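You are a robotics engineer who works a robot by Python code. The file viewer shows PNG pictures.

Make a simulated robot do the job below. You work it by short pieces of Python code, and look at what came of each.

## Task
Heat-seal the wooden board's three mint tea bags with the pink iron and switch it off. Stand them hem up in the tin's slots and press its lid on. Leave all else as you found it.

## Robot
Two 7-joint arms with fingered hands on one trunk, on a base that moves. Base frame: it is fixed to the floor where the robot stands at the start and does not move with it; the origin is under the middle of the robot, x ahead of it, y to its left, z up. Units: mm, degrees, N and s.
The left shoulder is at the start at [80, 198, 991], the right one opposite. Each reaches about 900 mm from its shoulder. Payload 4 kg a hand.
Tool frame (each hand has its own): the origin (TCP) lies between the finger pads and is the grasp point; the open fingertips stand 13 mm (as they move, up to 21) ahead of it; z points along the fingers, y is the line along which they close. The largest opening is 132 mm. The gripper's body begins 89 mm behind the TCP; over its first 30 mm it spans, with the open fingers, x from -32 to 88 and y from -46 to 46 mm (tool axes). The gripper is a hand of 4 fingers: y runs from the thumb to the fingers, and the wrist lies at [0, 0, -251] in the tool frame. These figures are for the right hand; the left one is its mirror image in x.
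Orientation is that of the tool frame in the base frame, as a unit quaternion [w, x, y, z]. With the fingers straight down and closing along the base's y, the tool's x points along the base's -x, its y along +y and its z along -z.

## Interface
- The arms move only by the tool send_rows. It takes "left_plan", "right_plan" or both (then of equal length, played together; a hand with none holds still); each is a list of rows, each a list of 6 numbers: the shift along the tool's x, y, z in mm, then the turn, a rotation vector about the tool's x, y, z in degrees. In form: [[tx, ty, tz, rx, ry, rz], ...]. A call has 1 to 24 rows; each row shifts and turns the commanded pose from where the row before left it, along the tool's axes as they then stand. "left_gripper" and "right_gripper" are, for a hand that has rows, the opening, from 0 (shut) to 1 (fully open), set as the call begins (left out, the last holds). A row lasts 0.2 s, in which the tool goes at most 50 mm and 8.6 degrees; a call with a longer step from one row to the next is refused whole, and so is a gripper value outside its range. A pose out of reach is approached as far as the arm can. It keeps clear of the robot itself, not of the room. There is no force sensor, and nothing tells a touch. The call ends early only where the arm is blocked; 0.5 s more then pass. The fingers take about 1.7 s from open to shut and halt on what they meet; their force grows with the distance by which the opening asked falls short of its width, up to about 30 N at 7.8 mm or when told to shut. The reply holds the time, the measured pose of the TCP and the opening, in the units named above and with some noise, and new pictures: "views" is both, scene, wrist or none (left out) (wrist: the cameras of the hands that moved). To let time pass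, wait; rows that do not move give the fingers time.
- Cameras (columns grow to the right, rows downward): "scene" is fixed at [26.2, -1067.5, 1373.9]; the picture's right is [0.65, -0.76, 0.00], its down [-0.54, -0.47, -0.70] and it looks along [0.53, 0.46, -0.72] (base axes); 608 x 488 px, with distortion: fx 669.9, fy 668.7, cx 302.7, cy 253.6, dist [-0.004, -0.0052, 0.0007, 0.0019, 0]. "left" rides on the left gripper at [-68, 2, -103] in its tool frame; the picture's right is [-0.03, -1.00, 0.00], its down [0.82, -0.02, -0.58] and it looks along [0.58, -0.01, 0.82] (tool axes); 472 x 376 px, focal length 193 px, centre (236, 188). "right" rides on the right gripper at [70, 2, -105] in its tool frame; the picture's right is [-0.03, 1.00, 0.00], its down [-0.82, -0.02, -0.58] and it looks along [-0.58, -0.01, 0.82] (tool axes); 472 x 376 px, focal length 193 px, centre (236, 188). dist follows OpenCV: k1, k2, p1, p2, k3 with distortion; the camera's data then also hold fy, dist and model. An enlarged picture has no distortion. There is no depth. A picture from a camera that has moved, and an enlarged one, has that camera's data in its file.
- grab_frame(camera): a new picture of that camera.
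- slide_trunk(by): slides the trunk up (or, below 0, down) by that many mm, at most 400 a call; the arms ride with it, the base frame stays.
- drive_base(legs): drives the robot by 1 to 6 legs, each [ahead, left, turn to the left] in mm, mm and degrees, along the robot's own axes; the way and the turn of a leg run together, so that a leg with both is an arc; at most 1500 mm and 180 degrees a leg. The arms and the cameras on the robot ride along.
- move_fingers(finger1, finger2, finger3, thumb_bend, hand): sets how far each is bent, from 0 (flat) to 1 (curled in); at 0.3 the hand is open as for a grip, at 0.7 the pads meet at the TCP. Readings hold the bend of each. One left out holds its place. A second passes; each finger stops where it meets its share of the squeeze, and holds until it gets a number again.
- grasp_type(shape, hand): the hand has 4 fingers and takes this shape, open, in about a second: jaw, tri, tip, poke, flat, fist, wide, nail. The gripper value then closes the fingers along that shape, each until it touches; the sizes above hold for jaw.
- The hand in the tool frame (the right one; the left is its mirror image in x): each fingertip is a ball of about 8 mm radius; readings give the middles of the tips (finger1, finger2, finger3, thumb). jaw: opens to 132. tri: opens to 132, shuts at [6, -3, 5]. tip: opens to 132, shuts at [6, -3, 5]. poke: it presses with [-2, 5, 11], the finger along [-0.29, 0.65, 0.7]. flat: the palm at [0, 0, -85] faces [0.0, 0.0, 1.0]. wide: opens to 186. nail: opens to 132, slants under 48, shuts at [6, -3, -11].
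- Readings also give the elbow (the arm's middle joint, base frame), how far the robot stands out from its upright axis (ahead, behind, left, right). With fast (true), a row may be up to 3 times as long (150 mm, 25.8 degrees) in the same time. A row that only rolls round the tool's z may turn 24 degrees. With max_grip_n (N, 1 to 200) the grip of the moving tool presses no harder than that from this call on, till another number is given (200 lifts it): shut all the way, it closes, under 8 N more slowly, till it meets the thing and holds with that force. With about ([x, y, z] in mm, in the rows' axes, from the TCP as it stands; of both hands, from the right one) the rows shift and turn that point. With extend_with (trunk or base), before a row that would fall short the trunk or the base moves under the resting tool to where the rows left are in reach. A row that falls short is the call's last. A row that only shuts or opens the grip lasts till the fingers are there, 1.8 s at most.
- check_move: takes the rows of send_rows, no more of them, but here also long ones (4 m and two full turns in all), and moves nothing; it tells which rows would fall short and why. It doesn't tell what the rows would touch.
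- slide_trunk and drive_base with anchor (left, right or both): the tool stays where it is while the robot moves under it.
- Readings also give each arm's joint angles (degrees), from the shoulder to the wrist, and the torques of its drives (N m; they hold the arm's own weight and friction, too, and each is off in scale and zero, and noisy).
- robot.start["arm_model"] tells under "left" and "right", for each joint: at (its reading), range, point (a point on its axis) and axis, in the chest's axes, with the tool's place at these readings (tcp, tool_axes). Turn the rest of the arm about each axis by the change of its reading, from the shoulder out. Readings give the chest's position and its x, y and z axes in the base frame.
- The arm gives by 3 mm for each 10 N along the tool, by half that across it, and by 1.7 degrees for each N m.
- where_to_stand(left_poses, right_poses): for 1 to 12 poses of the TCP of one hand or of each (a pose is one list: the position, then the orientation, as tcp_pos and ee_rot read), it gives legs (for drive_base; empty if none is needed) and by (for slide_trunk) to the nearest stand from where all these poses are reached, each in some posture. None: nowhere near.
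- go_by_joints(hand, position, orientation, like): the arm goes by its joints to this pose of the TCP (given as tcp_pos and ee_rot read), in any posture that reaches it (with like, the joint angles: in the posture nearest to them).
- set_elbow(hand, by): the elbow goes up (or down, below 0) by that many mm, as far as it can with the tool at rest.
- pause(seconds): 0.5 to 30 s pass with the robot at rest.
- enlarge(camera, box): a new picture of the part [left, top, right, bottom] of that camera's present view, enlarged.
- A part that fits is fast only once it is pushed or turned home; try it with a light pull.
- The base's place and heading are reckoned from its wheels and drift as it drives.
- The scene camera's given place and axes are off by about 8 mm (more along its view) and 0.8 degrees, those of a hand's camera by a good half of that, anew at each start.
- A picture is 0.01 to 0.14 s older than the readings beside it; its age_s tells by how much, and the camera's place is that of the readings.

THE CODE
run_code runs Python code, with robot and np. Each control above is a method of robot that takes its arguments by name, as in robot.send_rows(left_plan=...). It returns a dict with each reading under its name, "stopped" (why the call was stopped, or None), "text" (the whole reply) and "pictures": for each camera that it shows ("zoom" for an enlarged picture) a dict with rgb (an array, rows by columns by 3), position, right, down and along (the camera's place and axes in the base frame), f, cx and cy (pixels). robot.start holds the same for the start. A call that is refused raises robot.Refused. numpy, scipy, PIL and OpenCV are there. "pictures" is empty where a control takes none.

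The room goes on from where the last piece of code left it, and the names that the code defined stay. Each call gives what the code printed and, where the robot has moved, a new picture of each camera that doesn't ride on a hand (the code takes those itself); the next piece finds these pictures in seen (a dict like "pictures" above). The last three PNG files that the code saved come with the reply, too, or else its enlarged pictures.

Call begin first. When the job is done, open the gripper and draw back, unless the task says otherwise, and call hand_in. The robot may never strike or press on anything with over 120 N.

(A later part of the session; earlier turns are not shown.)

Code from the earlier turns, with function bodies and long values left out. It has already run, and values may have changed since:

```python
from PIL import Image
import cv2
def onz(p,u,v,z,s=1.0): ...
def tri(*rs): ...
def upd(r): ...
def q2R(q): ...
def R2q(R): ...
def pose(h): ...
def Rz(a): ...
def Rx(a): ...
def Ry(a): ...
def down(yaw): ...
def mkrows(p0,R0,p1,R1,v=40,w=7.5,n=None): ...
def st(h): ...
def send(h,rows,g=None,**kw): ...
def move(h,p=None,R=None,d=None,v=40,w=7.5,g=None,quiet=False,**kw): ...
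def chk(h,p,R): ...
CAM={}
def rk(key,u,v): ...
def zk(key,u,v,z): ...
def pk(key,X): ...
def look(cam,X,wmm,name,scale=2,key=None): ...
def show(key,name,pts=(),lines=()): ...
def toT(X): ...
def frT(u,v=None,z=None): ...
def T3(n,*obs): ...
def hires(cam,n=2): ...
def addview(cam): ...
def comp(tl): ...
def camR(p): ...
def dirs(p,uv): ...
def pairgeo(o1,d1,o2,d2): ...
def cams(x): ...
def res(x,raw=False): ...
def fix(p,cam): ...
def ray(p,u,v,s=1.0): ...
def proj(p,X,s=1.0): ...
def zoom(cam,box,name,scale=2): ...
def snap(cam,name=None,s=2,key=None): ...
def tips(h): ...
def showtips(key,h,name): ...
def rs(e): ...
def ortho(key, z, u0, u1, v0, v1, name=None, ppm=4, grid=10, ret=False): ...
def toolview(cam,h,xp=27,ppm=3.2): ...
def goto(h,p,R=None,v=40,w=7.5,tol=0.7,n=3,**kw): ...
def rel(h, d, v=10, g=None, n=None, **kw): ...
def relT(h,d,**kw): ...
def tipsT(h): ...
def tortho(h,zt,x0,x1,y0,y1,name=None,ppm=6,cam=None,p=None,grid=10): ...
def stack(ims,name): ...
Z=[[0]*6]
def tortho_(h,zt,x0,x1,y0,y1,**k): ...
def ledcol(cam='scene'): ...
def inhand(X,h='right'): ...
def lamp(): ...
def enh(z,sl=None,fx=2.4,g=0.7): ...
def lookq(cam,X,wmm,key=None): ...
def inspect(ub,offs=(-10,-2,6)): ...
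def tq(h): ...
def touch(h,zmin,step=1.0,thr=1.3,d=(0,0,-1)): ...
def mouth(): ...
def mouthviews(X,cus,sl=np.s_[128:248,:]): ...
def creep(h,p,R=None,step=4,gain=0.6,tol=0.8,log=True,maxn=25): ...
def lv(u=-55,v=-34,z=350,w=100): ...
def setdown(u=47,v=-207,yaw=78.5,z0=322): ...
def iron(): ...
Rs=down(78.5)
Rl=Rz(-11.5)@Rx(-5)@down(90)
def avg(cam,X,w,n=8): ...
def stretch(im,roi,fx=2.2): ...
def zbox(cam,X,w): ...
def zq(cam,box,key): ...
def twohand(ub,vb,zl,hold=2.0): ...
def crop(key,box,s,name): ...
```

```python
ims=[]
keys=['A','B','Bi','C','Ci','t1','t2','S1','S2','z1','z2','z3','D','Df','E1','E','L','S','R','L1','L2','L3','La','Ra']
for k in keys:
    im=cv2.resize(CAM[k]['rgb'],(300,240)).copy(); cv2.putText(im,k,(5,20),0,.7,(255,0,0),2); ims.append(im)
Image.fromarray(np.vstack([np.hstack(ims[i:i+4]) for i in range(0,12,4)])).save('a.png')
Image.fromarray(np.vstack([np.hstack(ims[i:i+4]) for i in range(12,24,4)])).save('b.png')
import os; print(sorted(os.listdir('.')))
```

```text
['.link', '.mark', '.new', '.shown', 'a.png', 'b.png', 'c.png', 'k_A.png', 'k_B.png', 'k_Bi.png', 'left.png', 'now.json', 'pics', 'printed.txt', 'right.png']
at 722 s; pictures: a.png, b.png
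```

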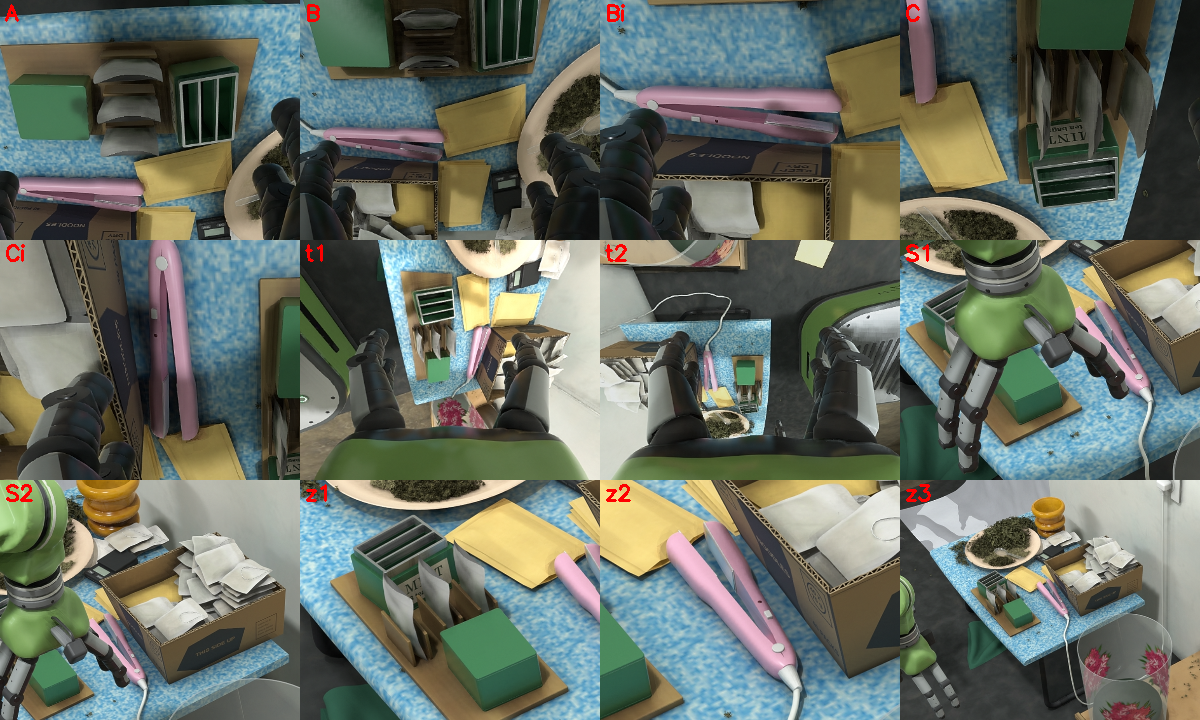

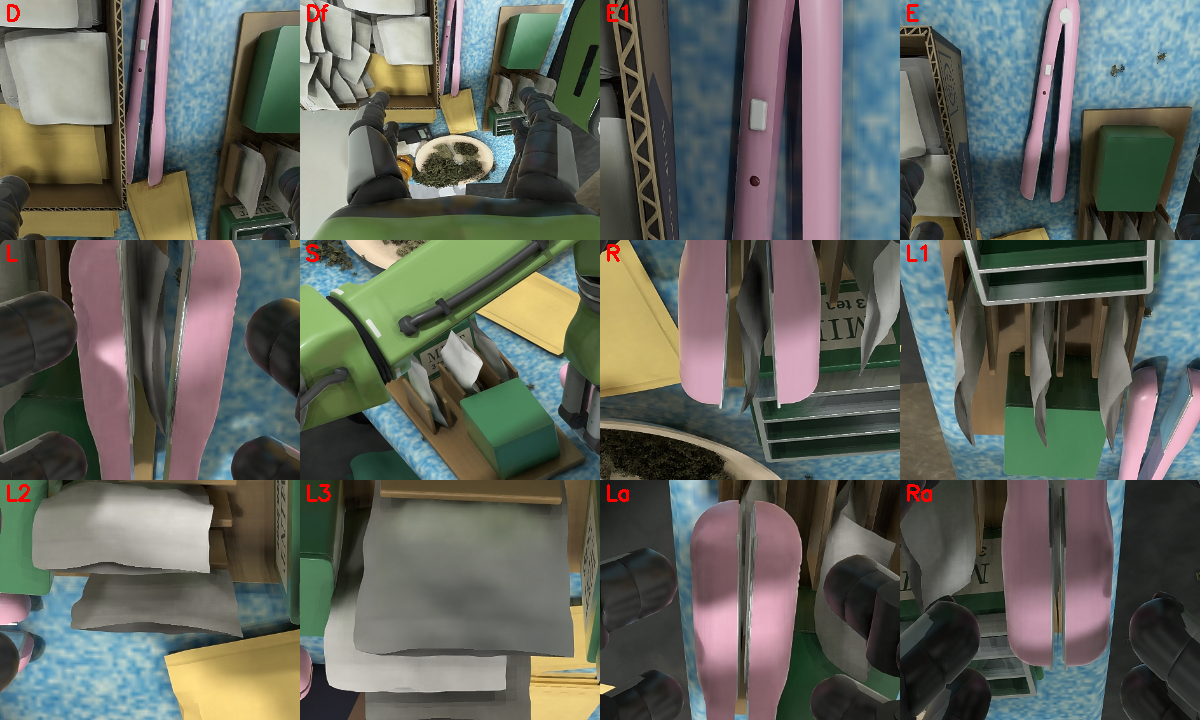

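```python
for k in ['A','B','C']: print(k,toT(CAM[k]['position']),CAM[k]['f'],CAM[k]['rgb'].shape,CAM[k].get('s'))
def cropw(key,X,w,h,ppm=9):
    z=CAM[key]; u,v=proj(z,X); d=(np.array(X)-z['position'])@z['along']; k=z['f']/d
    M=np.array([[k/ppm,0,u-w/2*k-.5],[0,k/ppm,v-h/2*k-.5]])
    im=cv2.warpAffine(z['rgb'],M,(int(w*ppm),int(h*ppm)),flags=cv2.INTER_CUBIC|cv2.WARP_INVERSE_MAP)
    m=np.percentile(im,99); return np.clip(255*(im/m)**0.8,0,255).astype(np.uint8)
Image.fromarray(cropw('A',frT(-21,-24,345),80,110,8)).save('a.png')
Image.fromarray(cropw('B',frT(-21,-24,345),80,110,8)).save('b.png')
Image.fromarray(cropw('z1',frT(-21,-24,335),120,100,8)).save('c.png')
```

```text
A [-105.9  -23.3  548. ] 406.5 (376, 472, 3) 2
B [  1.8 -20.9 543. ] 296.6 (376, 472, 3) 2
C [  30.8 -169.8  529. ] 580.3 (376, 472, 3) 2
at 722 s; pictures: a.png, b.png, c.png
```

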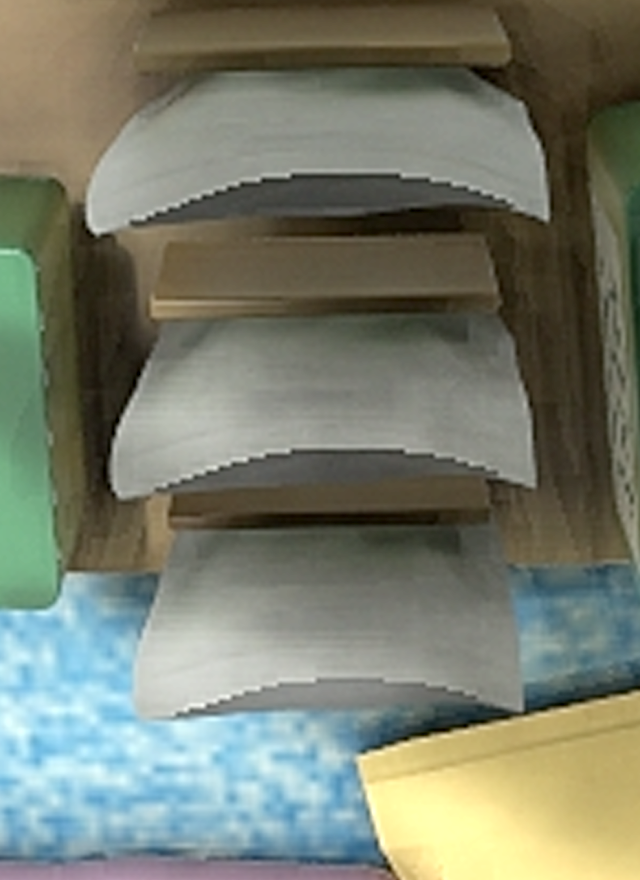

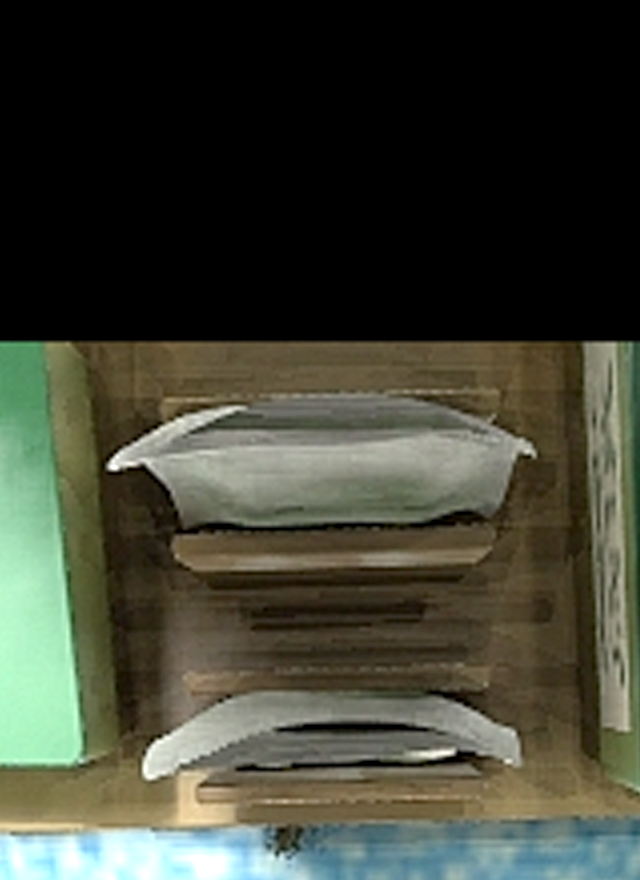

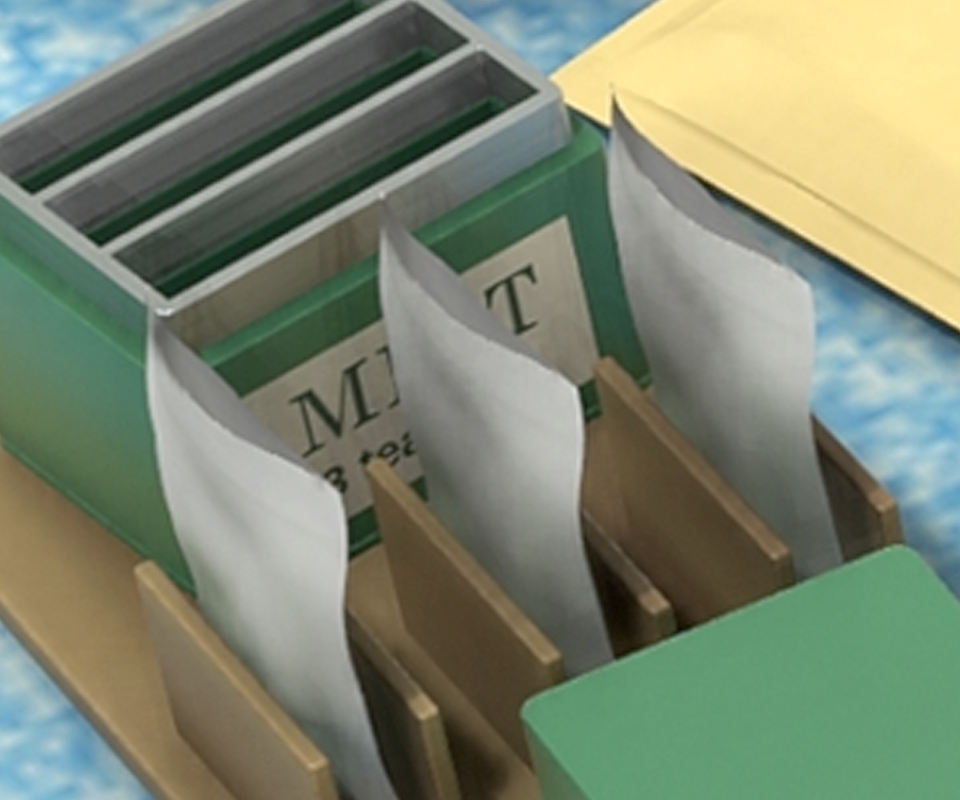

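```python
move('left',p=frT(-38,-23,445),R=down(168.5),v=25)
look('left',frT(-21,-28,345),140,'x.png',key='A2')
Image.fromarray(np.hstack([cropw('A',frT(-21,-28,345),80,110,7),cropw('A2',frT(-21,-28,345),80,110,7)])).save('a.png')
move('left',p=frT(60,-21,445),R=down(168.5),v=25)
look('left',frT(-21,-28,345),140,'x.png',key='B2')
Image.fromarray(np.hstack([cropw('B',frT(-21,-28,345),80,110,7),cropw('B2',frT(-21,-28,345),80,110,7)])).save('b.png')
look('scene',frT(-21,-24,335),140,'x.png',key='z1b')
Image.fromarray(cropw('z1b',frT(-21,-24,335),120,100,8)).save('c.png'); os.remove('x.png')
```

```text
left t=723.1 p [687.6  49.5 444.5] z [-0.008, 0.003, -1.0] yaw 168.4 open 96.7 J [-34.5, 6.9, 33.9, 72.6, 118.3, 150.1, 50.9]
left t=724.4 p [784.7  34.7 444.1] z [0.002, -0.0, -1.0] yaw 168.4 open 96.7 J [-30.1, 30.9, 17.6, 56.9, 131.0, 133.0, 59.3]
at 724 s; pictures: scene, a.png, b.png, c.png
```

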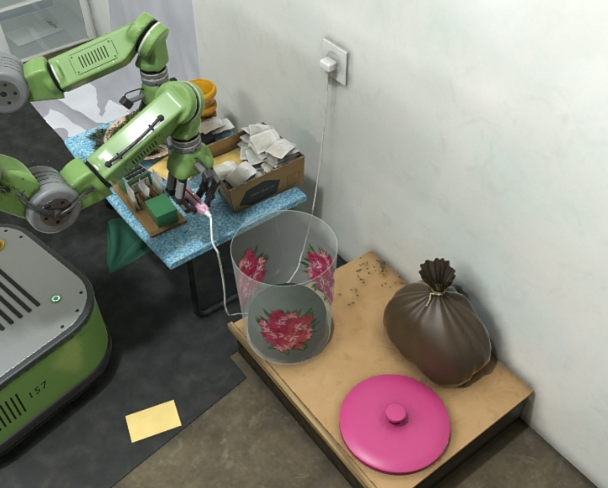

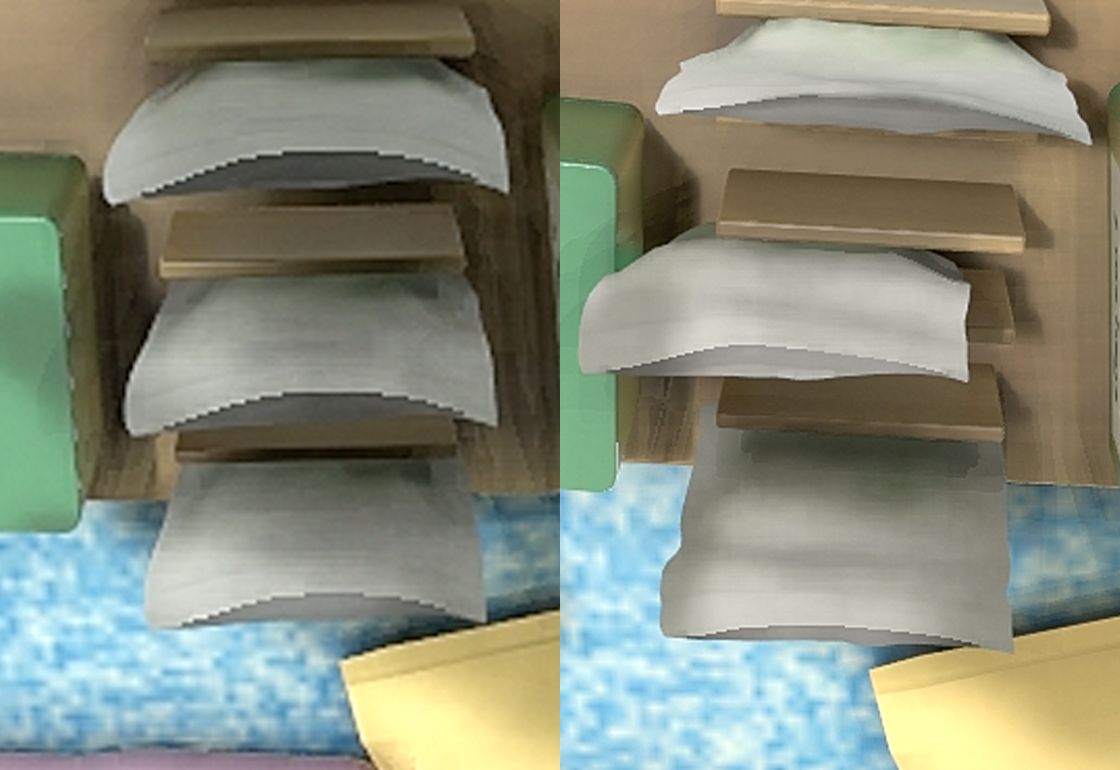

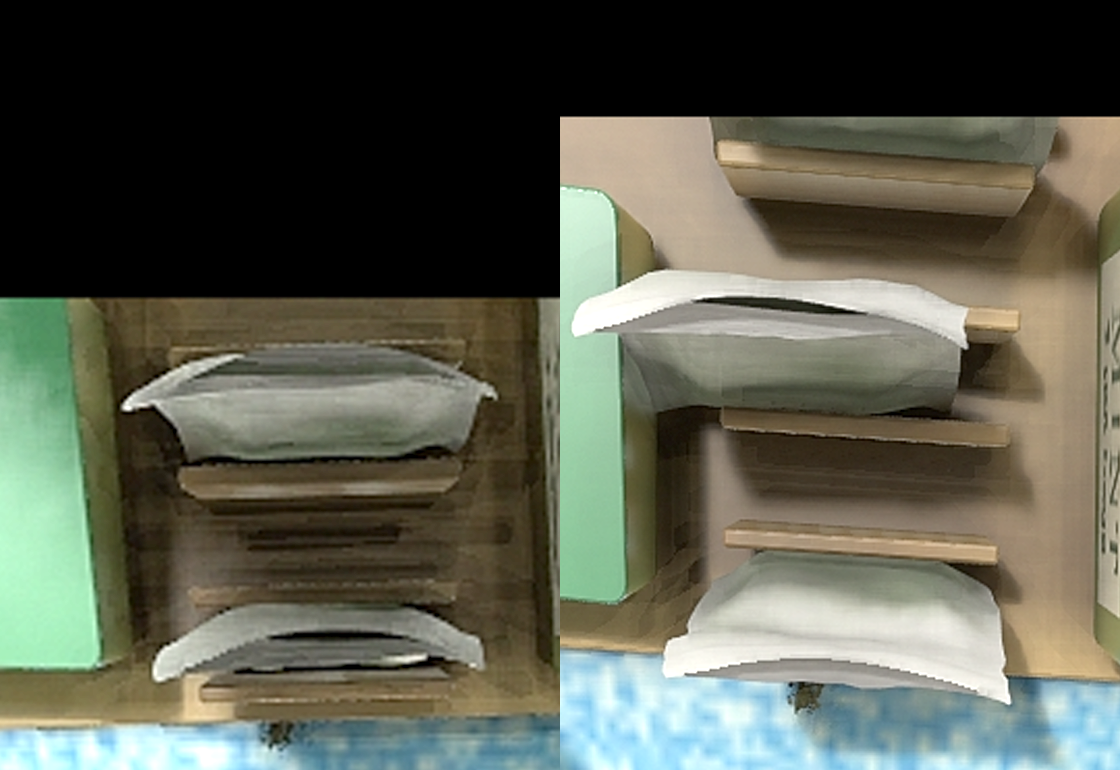

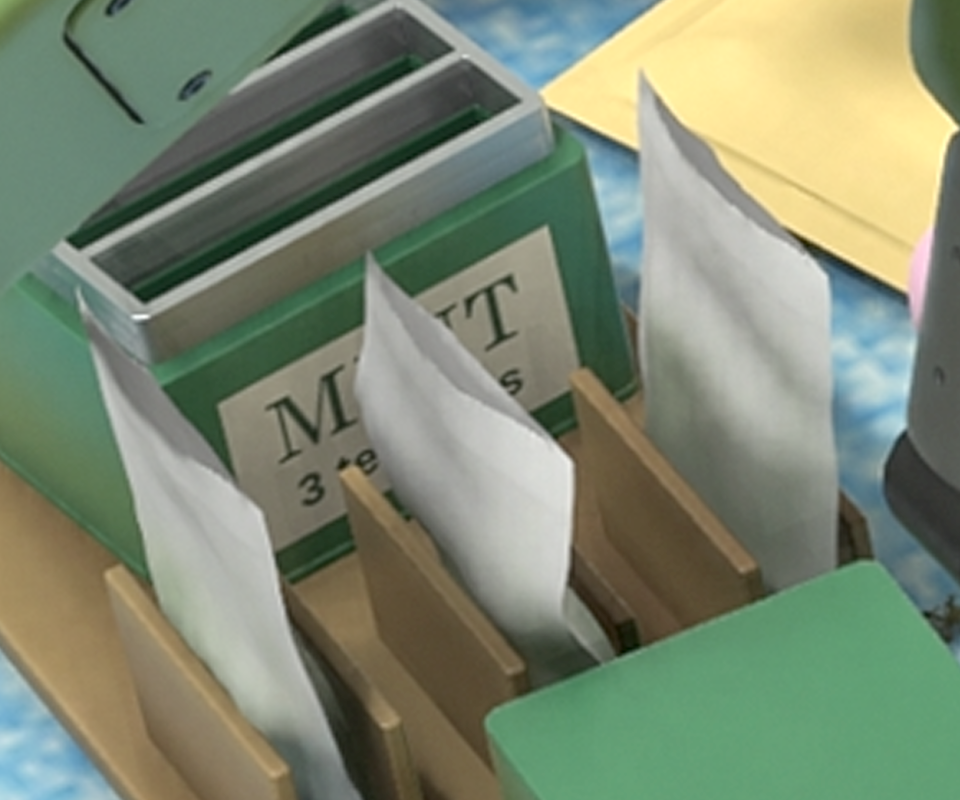

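```python
move('left',p=frT(-20,60,440),R=Rs,v=25,g=0.6)
move('left',p=frT(-24,50,400),R=Rs,v=25)
look('left',frT(-24,-36,335),100,'a.png',key='L')
move('right',p=frT(-22,-195,400),R=Rs,v=20)
look('right',frT(-24,-40,335),100,'b.png',key='R')
look('scene',frT(-22,-35,330),110,'c.png',scale=1.6,key='S')
```

```text
left t=727.3 p [721.6 127.  441.6] z [0.008, -0.004, -1.0] yaw 78.8 open 79.0 J [-23.7, -1.7, 48.1, 63.9, 124.8, 141.7, -42.9]
left t=728.2 p [716.8 118.2 400.6] z [-0.014, 0.004, -1.0] yaw 78.4 open 79.0 J [-24.8, 0.8, 40.1, 64.0, 130.7, 133.7, -36.4]
right t=729.3 p [ 669.7 -120.   398.1] z [0.004, -0.002, -1.0] yaw 78.8 open 20.8 J [5.1, -12.1, 32.1, 92.1, 121.5, 146.0, -52.4]
at 730 s; pictures: scene, a.png, b.png, c.png
```

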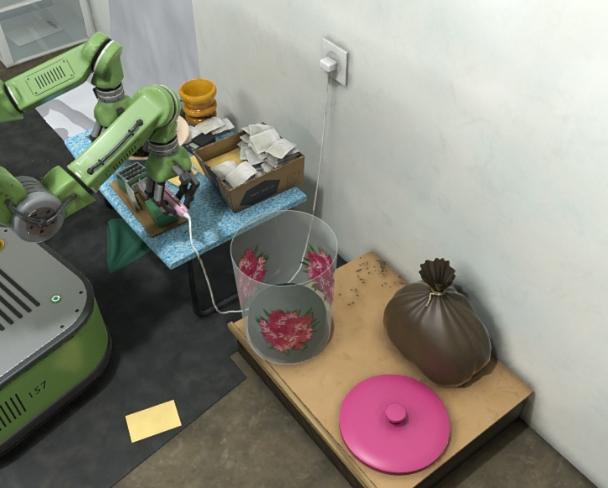

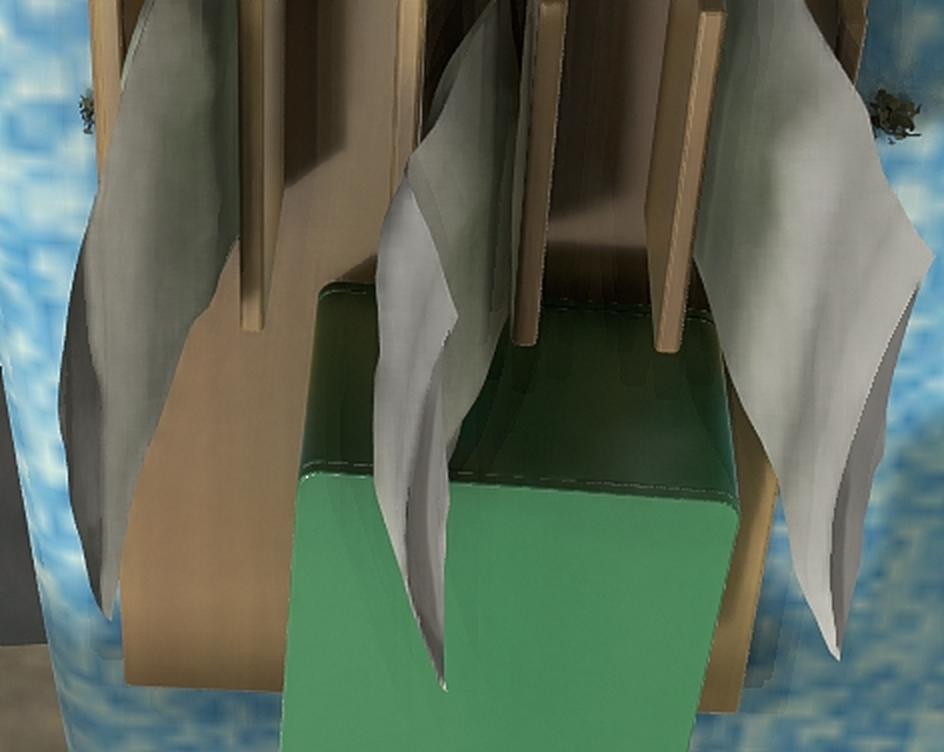

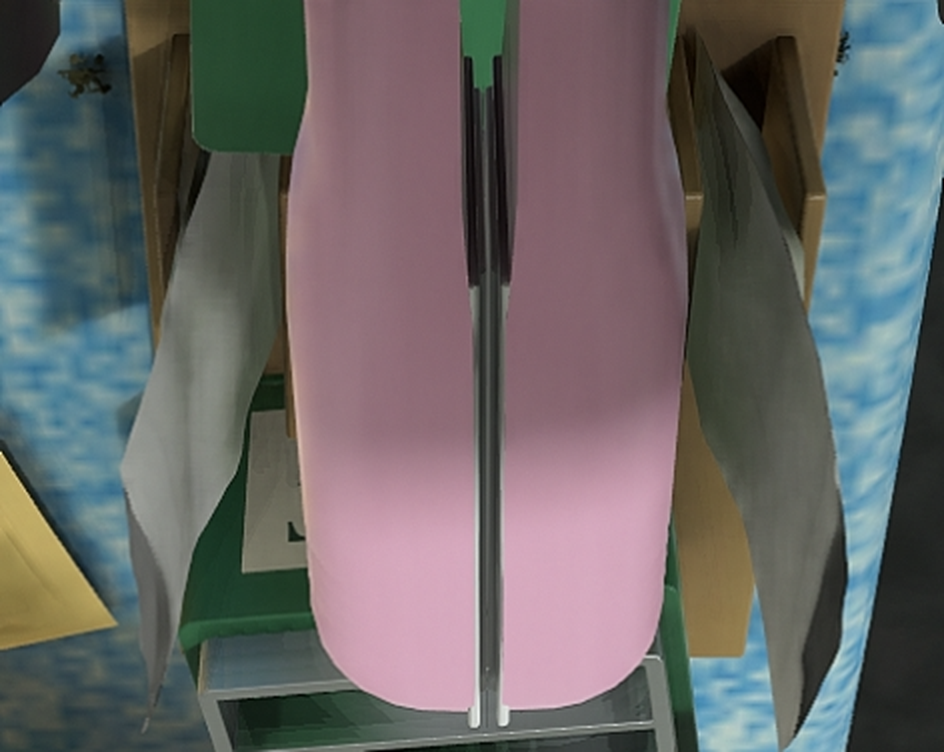

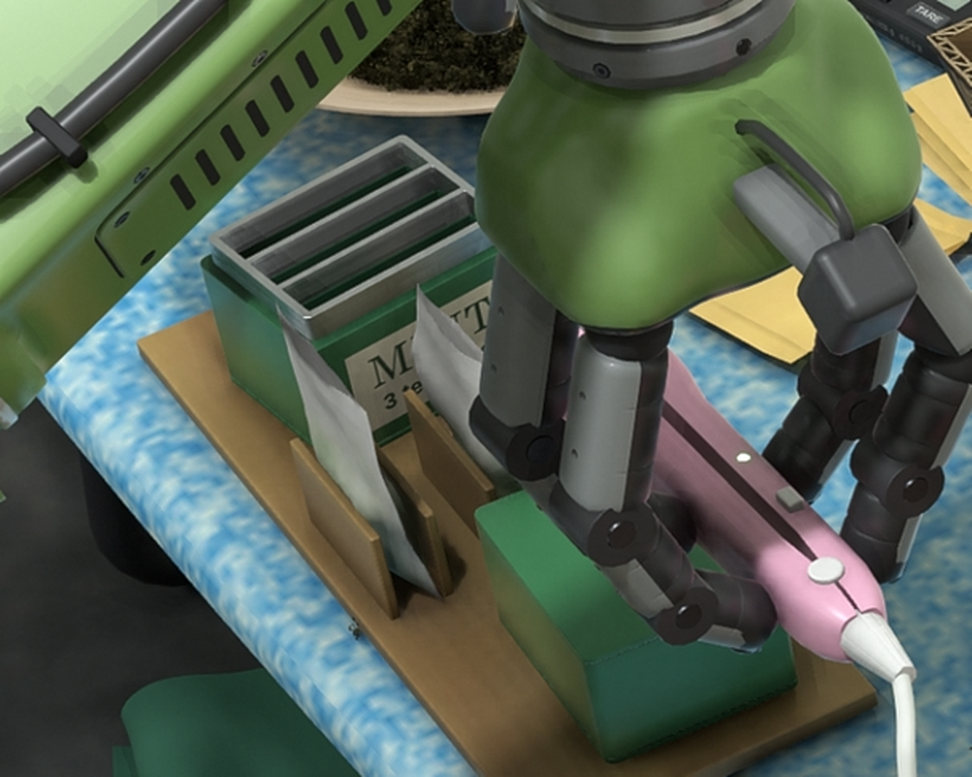

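```python
T3('L corner',('L',457,316),('S',419,285))
T3('L crease',('L',408,165),('S',413,350))
for z in (347,349,351): print(z,toT(zk('L',445,688,z)), toT(zk('L',375,400,z-10)), toT(zk('L',408,520,z)), toT(zk('L',447,520,z)))
goto('right',frT(-21,-175,392),Rs,v=15,n=1)
send('right',Z,g=0,max_grip_n=3.3); upd(robot.pause(seconds=1.0))
goto('left',frT(-21,35,400),Rs,v=20,n=1)
Image.fromarray(np.asarray(iron())).save('a.png')
look('left',frT(-22,-70,375),130,'b.png',key='L')
look('right',frT(-22,-70,375),130,'c.png',key='R'); st('right')
```

```text
L corner [702.   59.2 353.7] T [-26.3 -11.3 353.7] [0.2, 0.2]
L crease [697.4  62.4 333.1] T [-31.4  -9.  333.1] [0.5, 0.5]
347 [-26.6 -70.9 347. ] [-35.  -37.2 337. ] [-31.  -44.9 347. ] [-26.9 -44.7 347. ]
349 [-26.6 -68.6 349. ] [-34.9 -35.4 339. ] [-31.  -42.8 349. ] [-26.9 -42.7 349. ]
351 [-26.6 -66.3 351. ] [-34.8 -33.6 341. ] [-30.9 -40.8 351. ] [-26.9 -40.7 351. ]
right t=732.2 p [ 674.9 -103.2  393. ] z [0.0, 0.003, -1.0] yaw 78.4 open 20.8 J [2.1, -10.6, 30.1, 91.8, 122.6, 144.7, -47.8]
   err [ 0.4 -0.9  1. ] T [ -20.5 -175.8  393. ]
left t=735.7 p [716.9 105.  399. ] z [-0.001, -0.006, -1.0] yaw 78.4 open 79.0 J [-26.5, 1.9, 38.9, 64.1, 131.7, 132.3, -33.7]
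   err [ 0.5  1.5 -1. ] T [-20.8  36.6 399. ]
right t=735.7 p [ 674.9 -103.2  392.9] z [0.0, 0.003, -1.0] yaw 78.4 open 21.2 J [2.1, -10.6, 30.1, 91.8, 122.6, 144.7, -47.8]
at 736 s; pictures: scene, a.png, b.png, c.png
```

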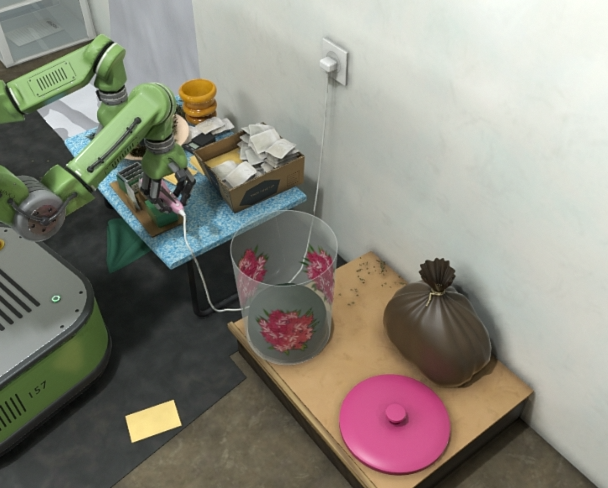

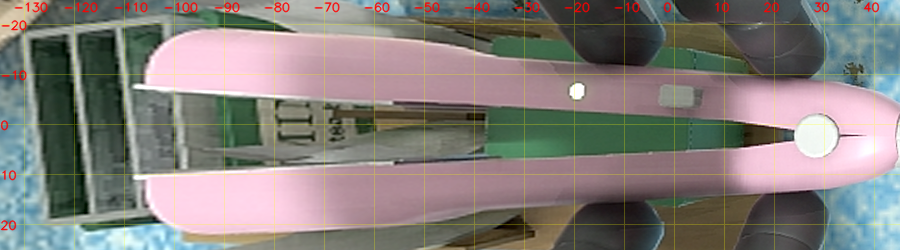

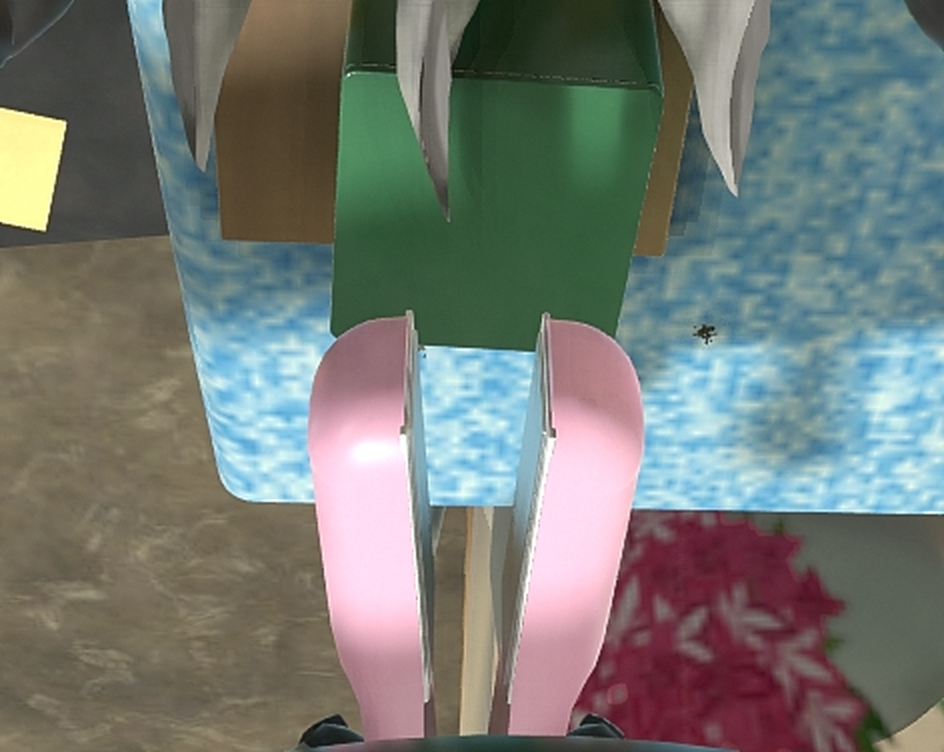

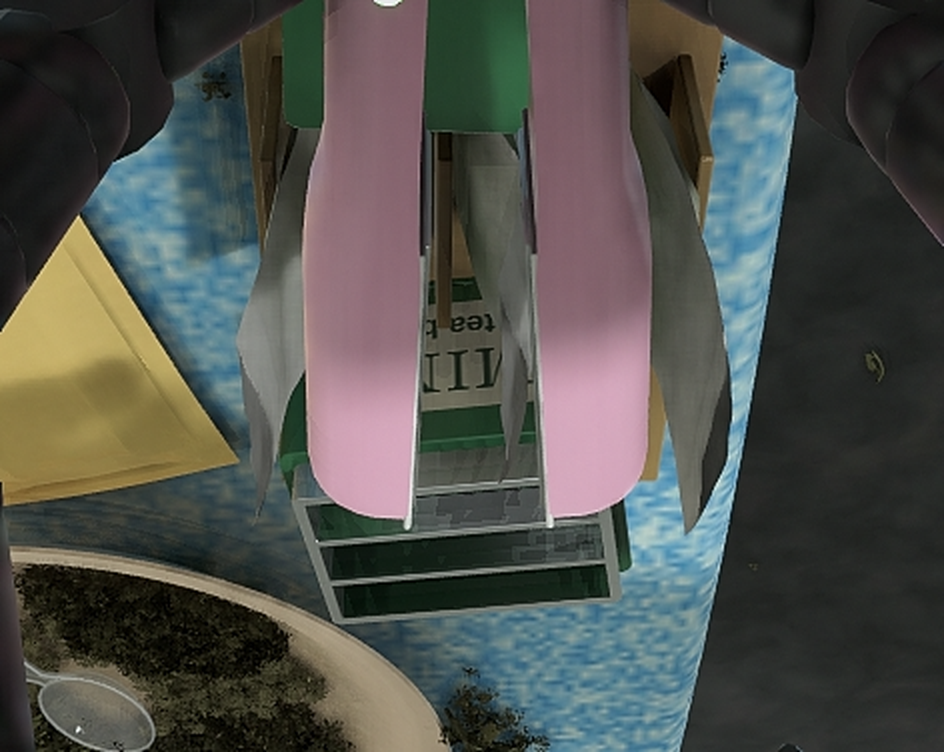

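```python
P=toT(pose('right')[0]); print(P)
for n,l,r in [('tip top +u',(552,434),(407,528)),('tip top -u',(404,432),(550,526)),('rear top +u',(510,700),(425,255)),('rear top -u',(428,700),(534,253))]:
    X=T3(n,('L',)+l,('R',)+r); print('   rel',toT(X)-P)
T3('R corner',('L',447,221),('R',505,225))
for z in (352,354): print(toT(zk('R',506,460,z)), toT(zk('L',447,221,z)))
```

```text
[ -20.5 -175.8  392.9]
tip top +u [706.1   8.6 391. ] T [-12.2 -60.  391. ] [0.1, 0.1]
   rel [  8.3 115.8  -1.9]
tip top -u [687.6  12.3 391.1] T [-31.  -60.  391.1] [0.2, 0.2]
   rel [-10.6 115.8  -1.8]
rear top +u [690.9 -47.8 394.4] T [ -15.9 -118.3  394.4] [0.4, 0.4]
   rel [ 4.6 57.5  1.5]
rear top -u [679.2 -45.5 394.6] T [ -27.8 -118.5  394.6] [0.4, 0.4]
   rel [-7.3 57.3  1.7]
R corner [689.9   2.9 347.1] T [-26.9 -68.9 347.1] [0.5, 0.5]
[-27.5 -15.1 352. ] [-26.3 -63.6 352. ]
[-27.4 -18.2 354. ] [-26.3 -61.4 354. ]
at 736 s; pictures: none, as the robot has not moved
```

```python
goto('left',frT(-28,45,405),Rs,v=20,n=0)
creep('right',frT(-28.0,-123.6,381),Rs,step=8)
look('left',frT(-28,-37,355),100,'a.png',key='L')
look('right',frT(-28,-37,355),100,'b.png',key='R'); st('right')
```

```text
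left t=736.4 p [710.5 114.1 407. ] z [-0.001, 0.007, -1.0] yaw 79.0 open 79.0 J [-26.1, -0.6, 41.4, 65.3, 129.3, 134.9, -35.6]
   err [-1.  -0.6  2. ] T [-28.9  44.2 407. ]
creep right [ -26.7 -124.1  380.7] t 743.3 [[-2.2, 0.7, 0.2], [1.8, 0.2, 1.4], [0.7, 1.3, -0.2], [0.8, -0.2, 0.6], [-0.2, 0.4, -1.2], [-0.3, -0.4, -0.5], [0.9, 0.9, 0.3], [-0.6, -0.7, 1.3], [-1.3, -0.9, -1.5], [1.3, -0.5, -0.3]]
right t=743.3 p [679.1 -51.3 380.7] z [0.0, 0.003, -1.0] yaw 78.4 open 22.0 J [-6.1, -7.8, 25.9, 91.5, 125.5, 140.9, -36.7]
at 743 s; pictures: scene, a.png, b.png
```

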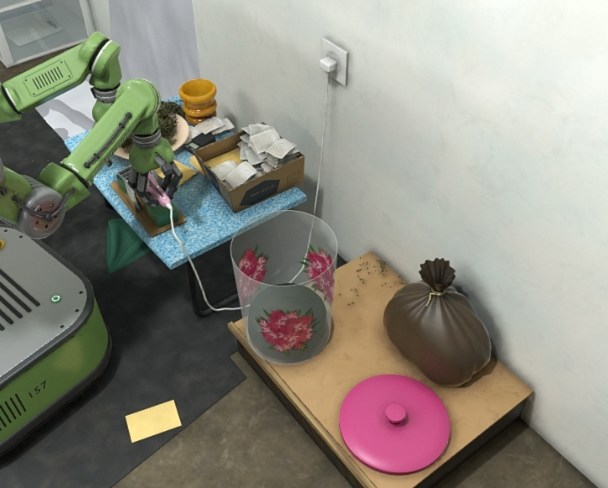

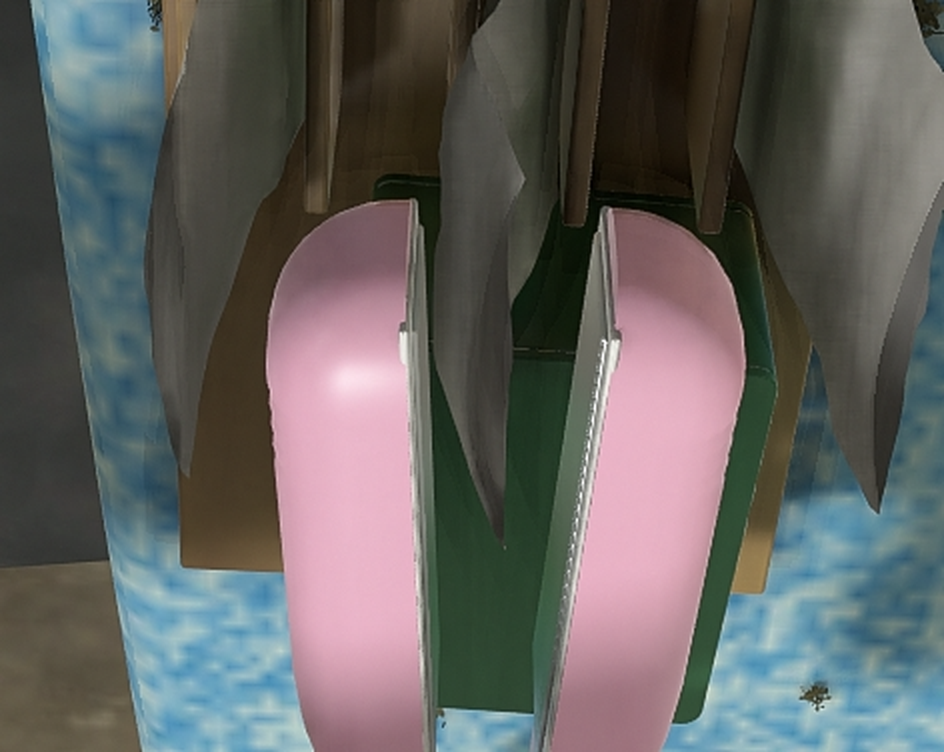

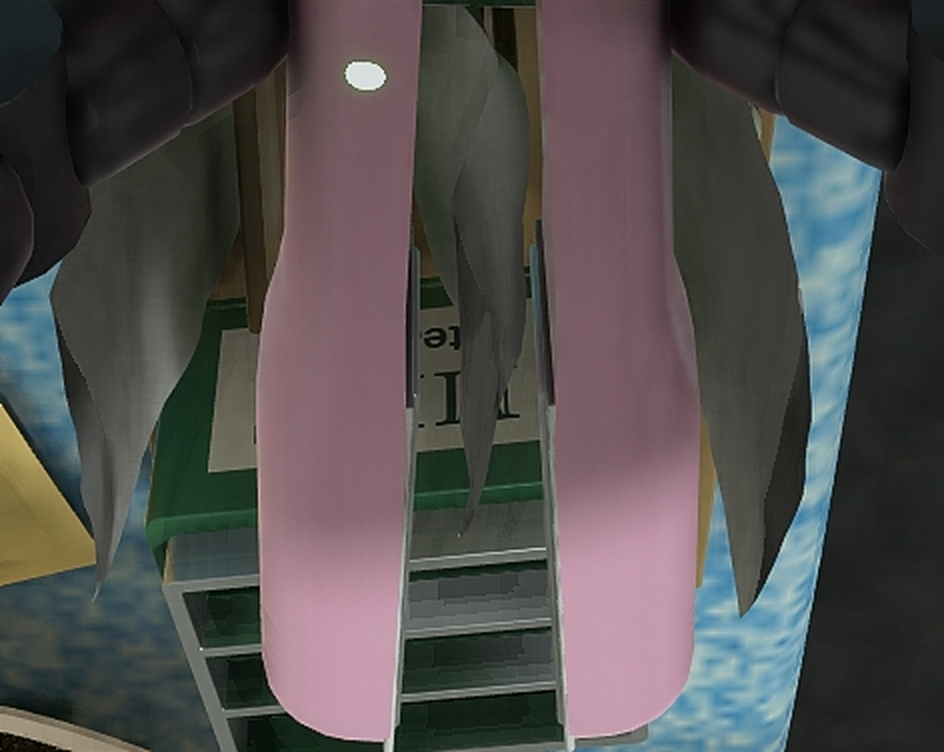

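```python
T3('Lc',('L',524,180),('R',460,538)); T3('Rc',('L',504,548),('R',455,195))
creep('right',frT(-27.8,-123.6,368),Rs,step=3)
look('left',frT(-28,-37,350),100,'a.png',key='L')
look('right',frT(-28,-37,350),100,'b.png',key='R'); st('right')
```

```text
Lc [703.5  59.9 354.6] T [-25.  -10.3 354.6] [0.5, 0.5]
Rc [692.8   8.  353.9] T [-25.1 -63.3 353.9] [0.6, 0.6]
creep right [ -27.2 -124.4  368.5] t 747.5 [[0.0, -0.6, -0.5], [-0.1, -0.4, 0.3], [-0.8, 0.8, 0.4], [0.4, 0.8, -0.3], [-1.6, -0.6, -0.9], [-1.0, 0.8, 0.7], [-1.1, 0.8, 0.7], [0.6, -0.8, 0.5]]
right t=747.5 p [678.5 -51.5 368.5] z [0.0, 0.003, -1.0] yaw 78.4 open 22.0 J [-6.1, -6.9, 23.6, 91.0, 128.2, 137.2, -34.1]
at 748 s; pictures: scene, a.png, b.png
```

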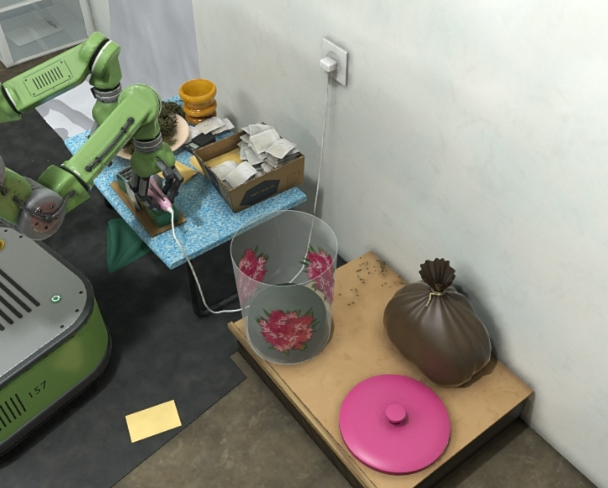

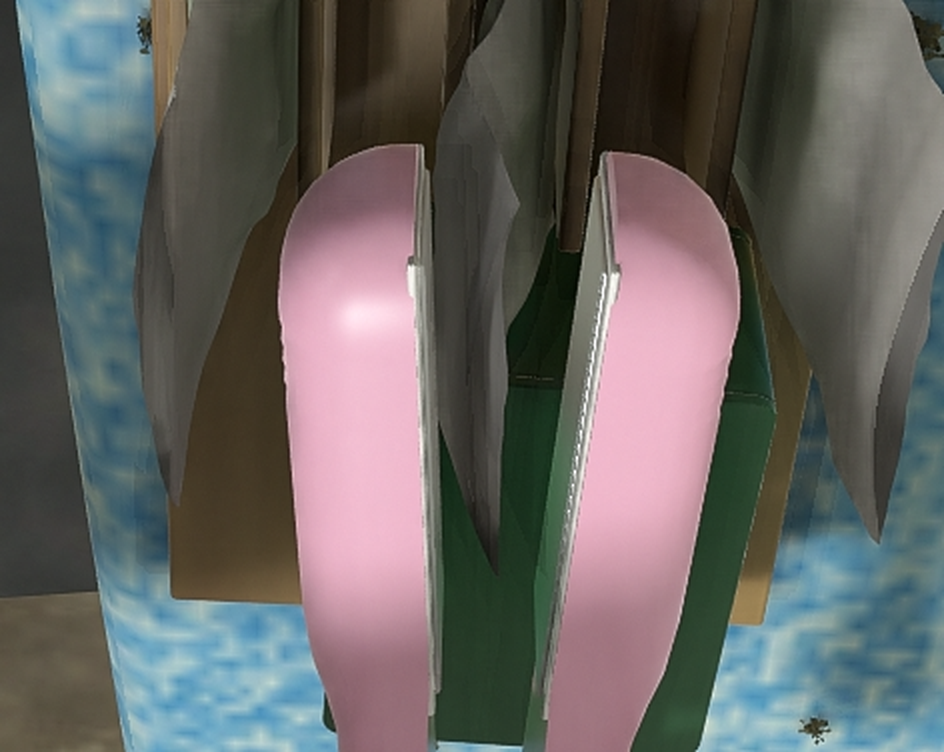

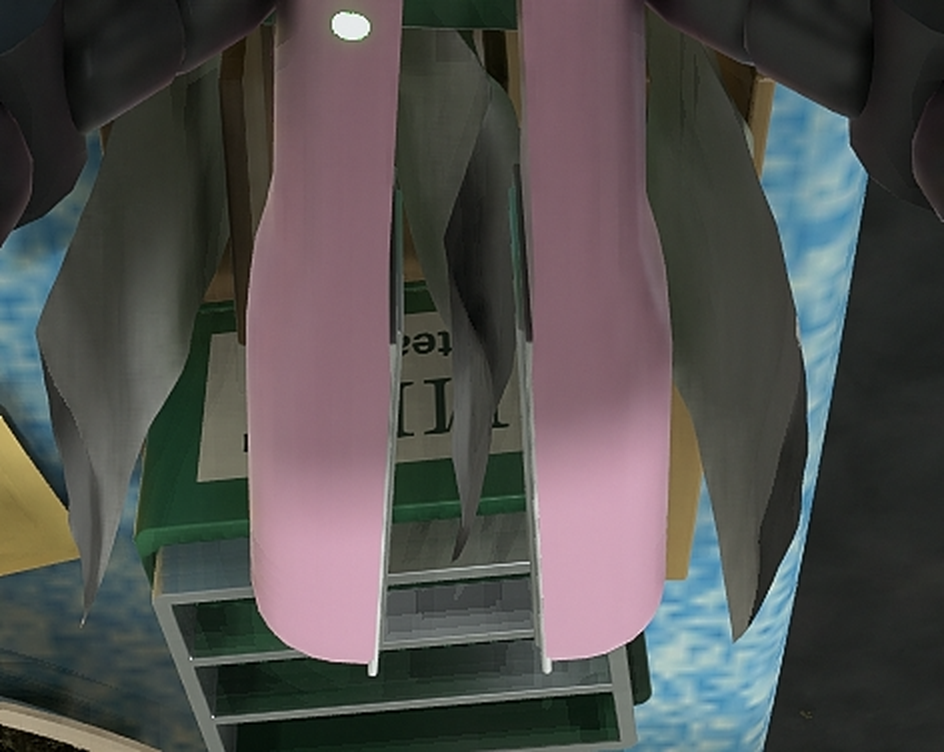

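```python
T3('tip top -u',('L',411,261),('R',546,671)); T3('tip top +u',('L',618,268),('R',373,672))
T3('rear top -u',('L',433,715),('R',529,342)); T3('rear top +u',('L',545,718),('R',392,345))
creep('right',frT(-29.6,-123.6,354.5),Rs,step=3)
look('left',frT(-28,-37,350),100,'a.png',key='L')
look('right',frT(-28,-37,350),100,'b.png',key='R'); st('right')
```

```text
tip top -u [694.3  63.8 366.3] T [-34.8  -8.3 366.3] [0.2, 0.2]
tip top +u [712.8  59.9 366.1] T [-15.8  -8.4 366.1] [0.4, 0.4]
rear top -u [685.7   6.  370.4] T [-31.6 -66.6 370.4] [0.3, 0.3]
rear top +u [697.5   3.6 370.4] T [-19.7 -66.6 370.4] [0.3, 0.3]
creep right [ -29.2 -123.4  354. ] t 750.4 [[1.3, 0.1, 1.5], [0.0, -0.3, -1.7], [-0.3, 0.6, 0.4], [1.2, 0.4, -1.1], [0.4, 0.2, -0.5]]
right t=750.4 p [676.8 -50.1 354. ] z [-0.001, 0.002, -1.0] yaw 78.4 open 22.0 J [-6.2, -6.7, 21.6, 90.7, 130.5, 133.9, -31.7]
at 750 s; pictures: scene, a.png, b.png
```

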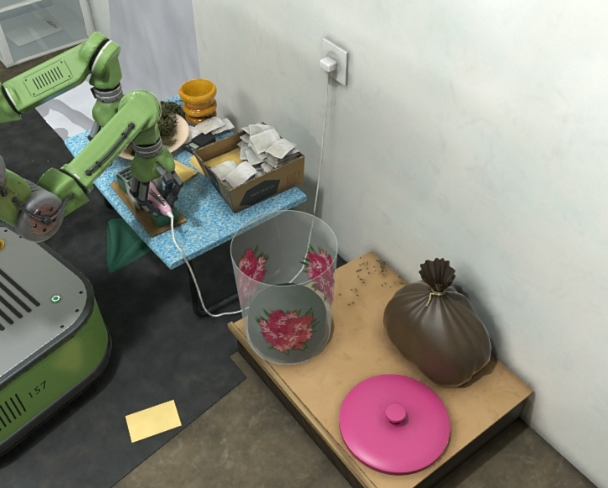

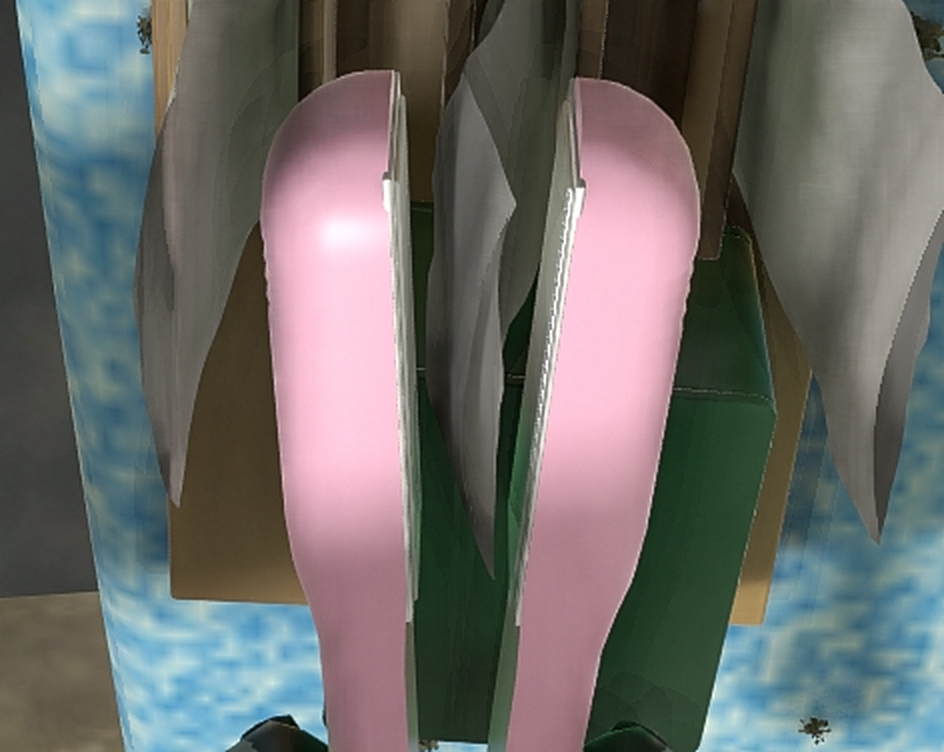

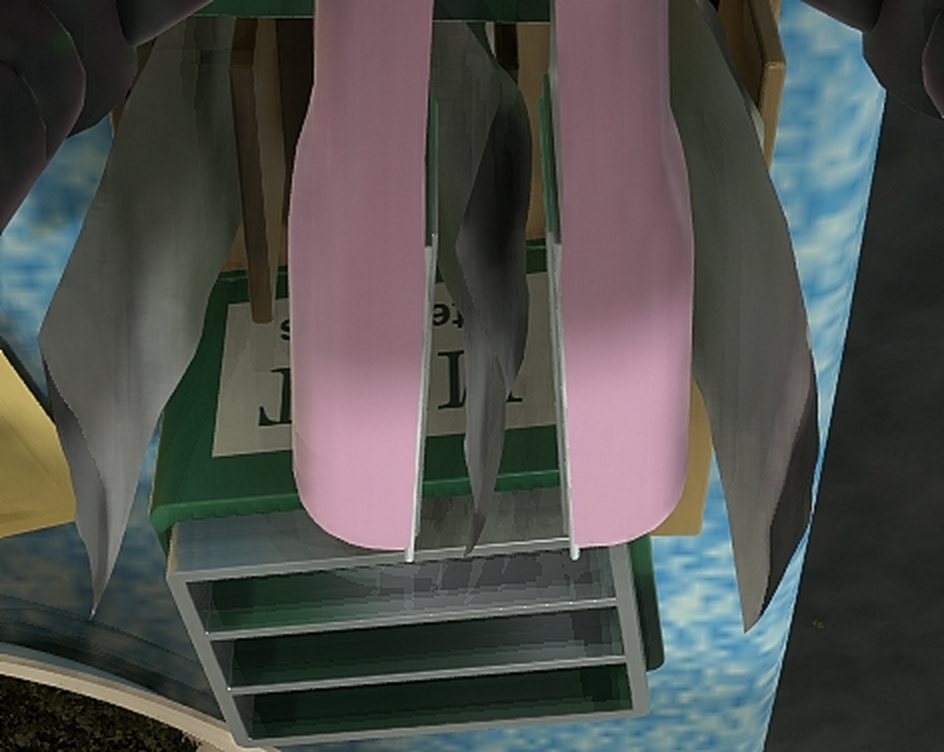

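```python
T3('tip top -u',('L',386,175),('R',575,558)); T3('tip top +u',('L',582,182),('R',409,560))
T3('rear top -u',('L',409,622),('R',557,243)); T3('rear top +u',('L',518,624),('R',428,246))
T3('Lc',('L',516,206),('R',468,556)); T3('Rc',('L',494,579),('R',457,245))
move('left',p=frT(-21.5,-10,400),R=Rl,v=15,g=0.275)
creep('left',frT(-21.5,-36.5,379),Rl,step=8)
look('left',frT(-25,-37,352),110,'a.png',key='L')
look('right',frT(-25,-37,352),110,'b.png',key='R'); st('left'); st('right'); print(tipsT('left'))
```

```text
tip top -u [690.9  64.4 352.9] T [-38.2  -8.4 352.9] [0.7, 0.7]
tip top +u [709.5  60.5 352.8] T [-19.2  -8.5 352.8] [0.8, 0.8]
rear top -u [682.3   6.2 357.2] T [-35.  -67.2 357.2] [0.7, 0.7]
rear top +u [694.1   3.9 357.1] T [-23.  -67.  357.1] [0.8, 0.8]
Lc [702.6  59.5 353.9] T [-25.7 -10.9 353.9] [1.0, 1.0]
Rc [692.1   8.1 353.9] T [-25.7 -63.3 353.9] [0.7, 0.7]
left t=751.7 p [706.7  59.  399.3] z [-0.02, -0.086, -0.996] yaw 78.5 open 28.6 J [-29.6, 4.6, 35.6, 64.6, 138.3, 129.5, -27.7]
creep left [-23.4 -36.2 378.7] t 756.1 [[0.8, 0.9, 0.8], [0.3, 0.6, -1.5], [-1.2, -0.4, -0.0], [1.1, -0.1, 1.2], [1.4, -0.6, -0.6], [1.1, 0.6, -0.5], [0.7, 0.9, -0.1], [-1.9, 0.3, -0.3]]
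left t=756.1 p [699.9  34.2 378.7] z [-0.011, -0.084, -0.996] yaw 78.4 open 37.0 J [-32.9, 7.3, 31.2, 63.3, 141.5, 123.7, -21.1]
right t=756.1 p [676.9 -50.2 354. ] z [-0.001, 0.002, -1.0] yaw 78.4 open 22.0 J [-6.2, -6.7, 21.6, 90.8, 130.5, 133.9, -31.6]
[[-49.2 -18.2 372.2]
 [-49.6 -54.3 374.8]
 [  2.2 -54.5 375.2]
 [  3.  -18.3 372.2]]
at 756 s; pictures: scene, a.png, b.png
```

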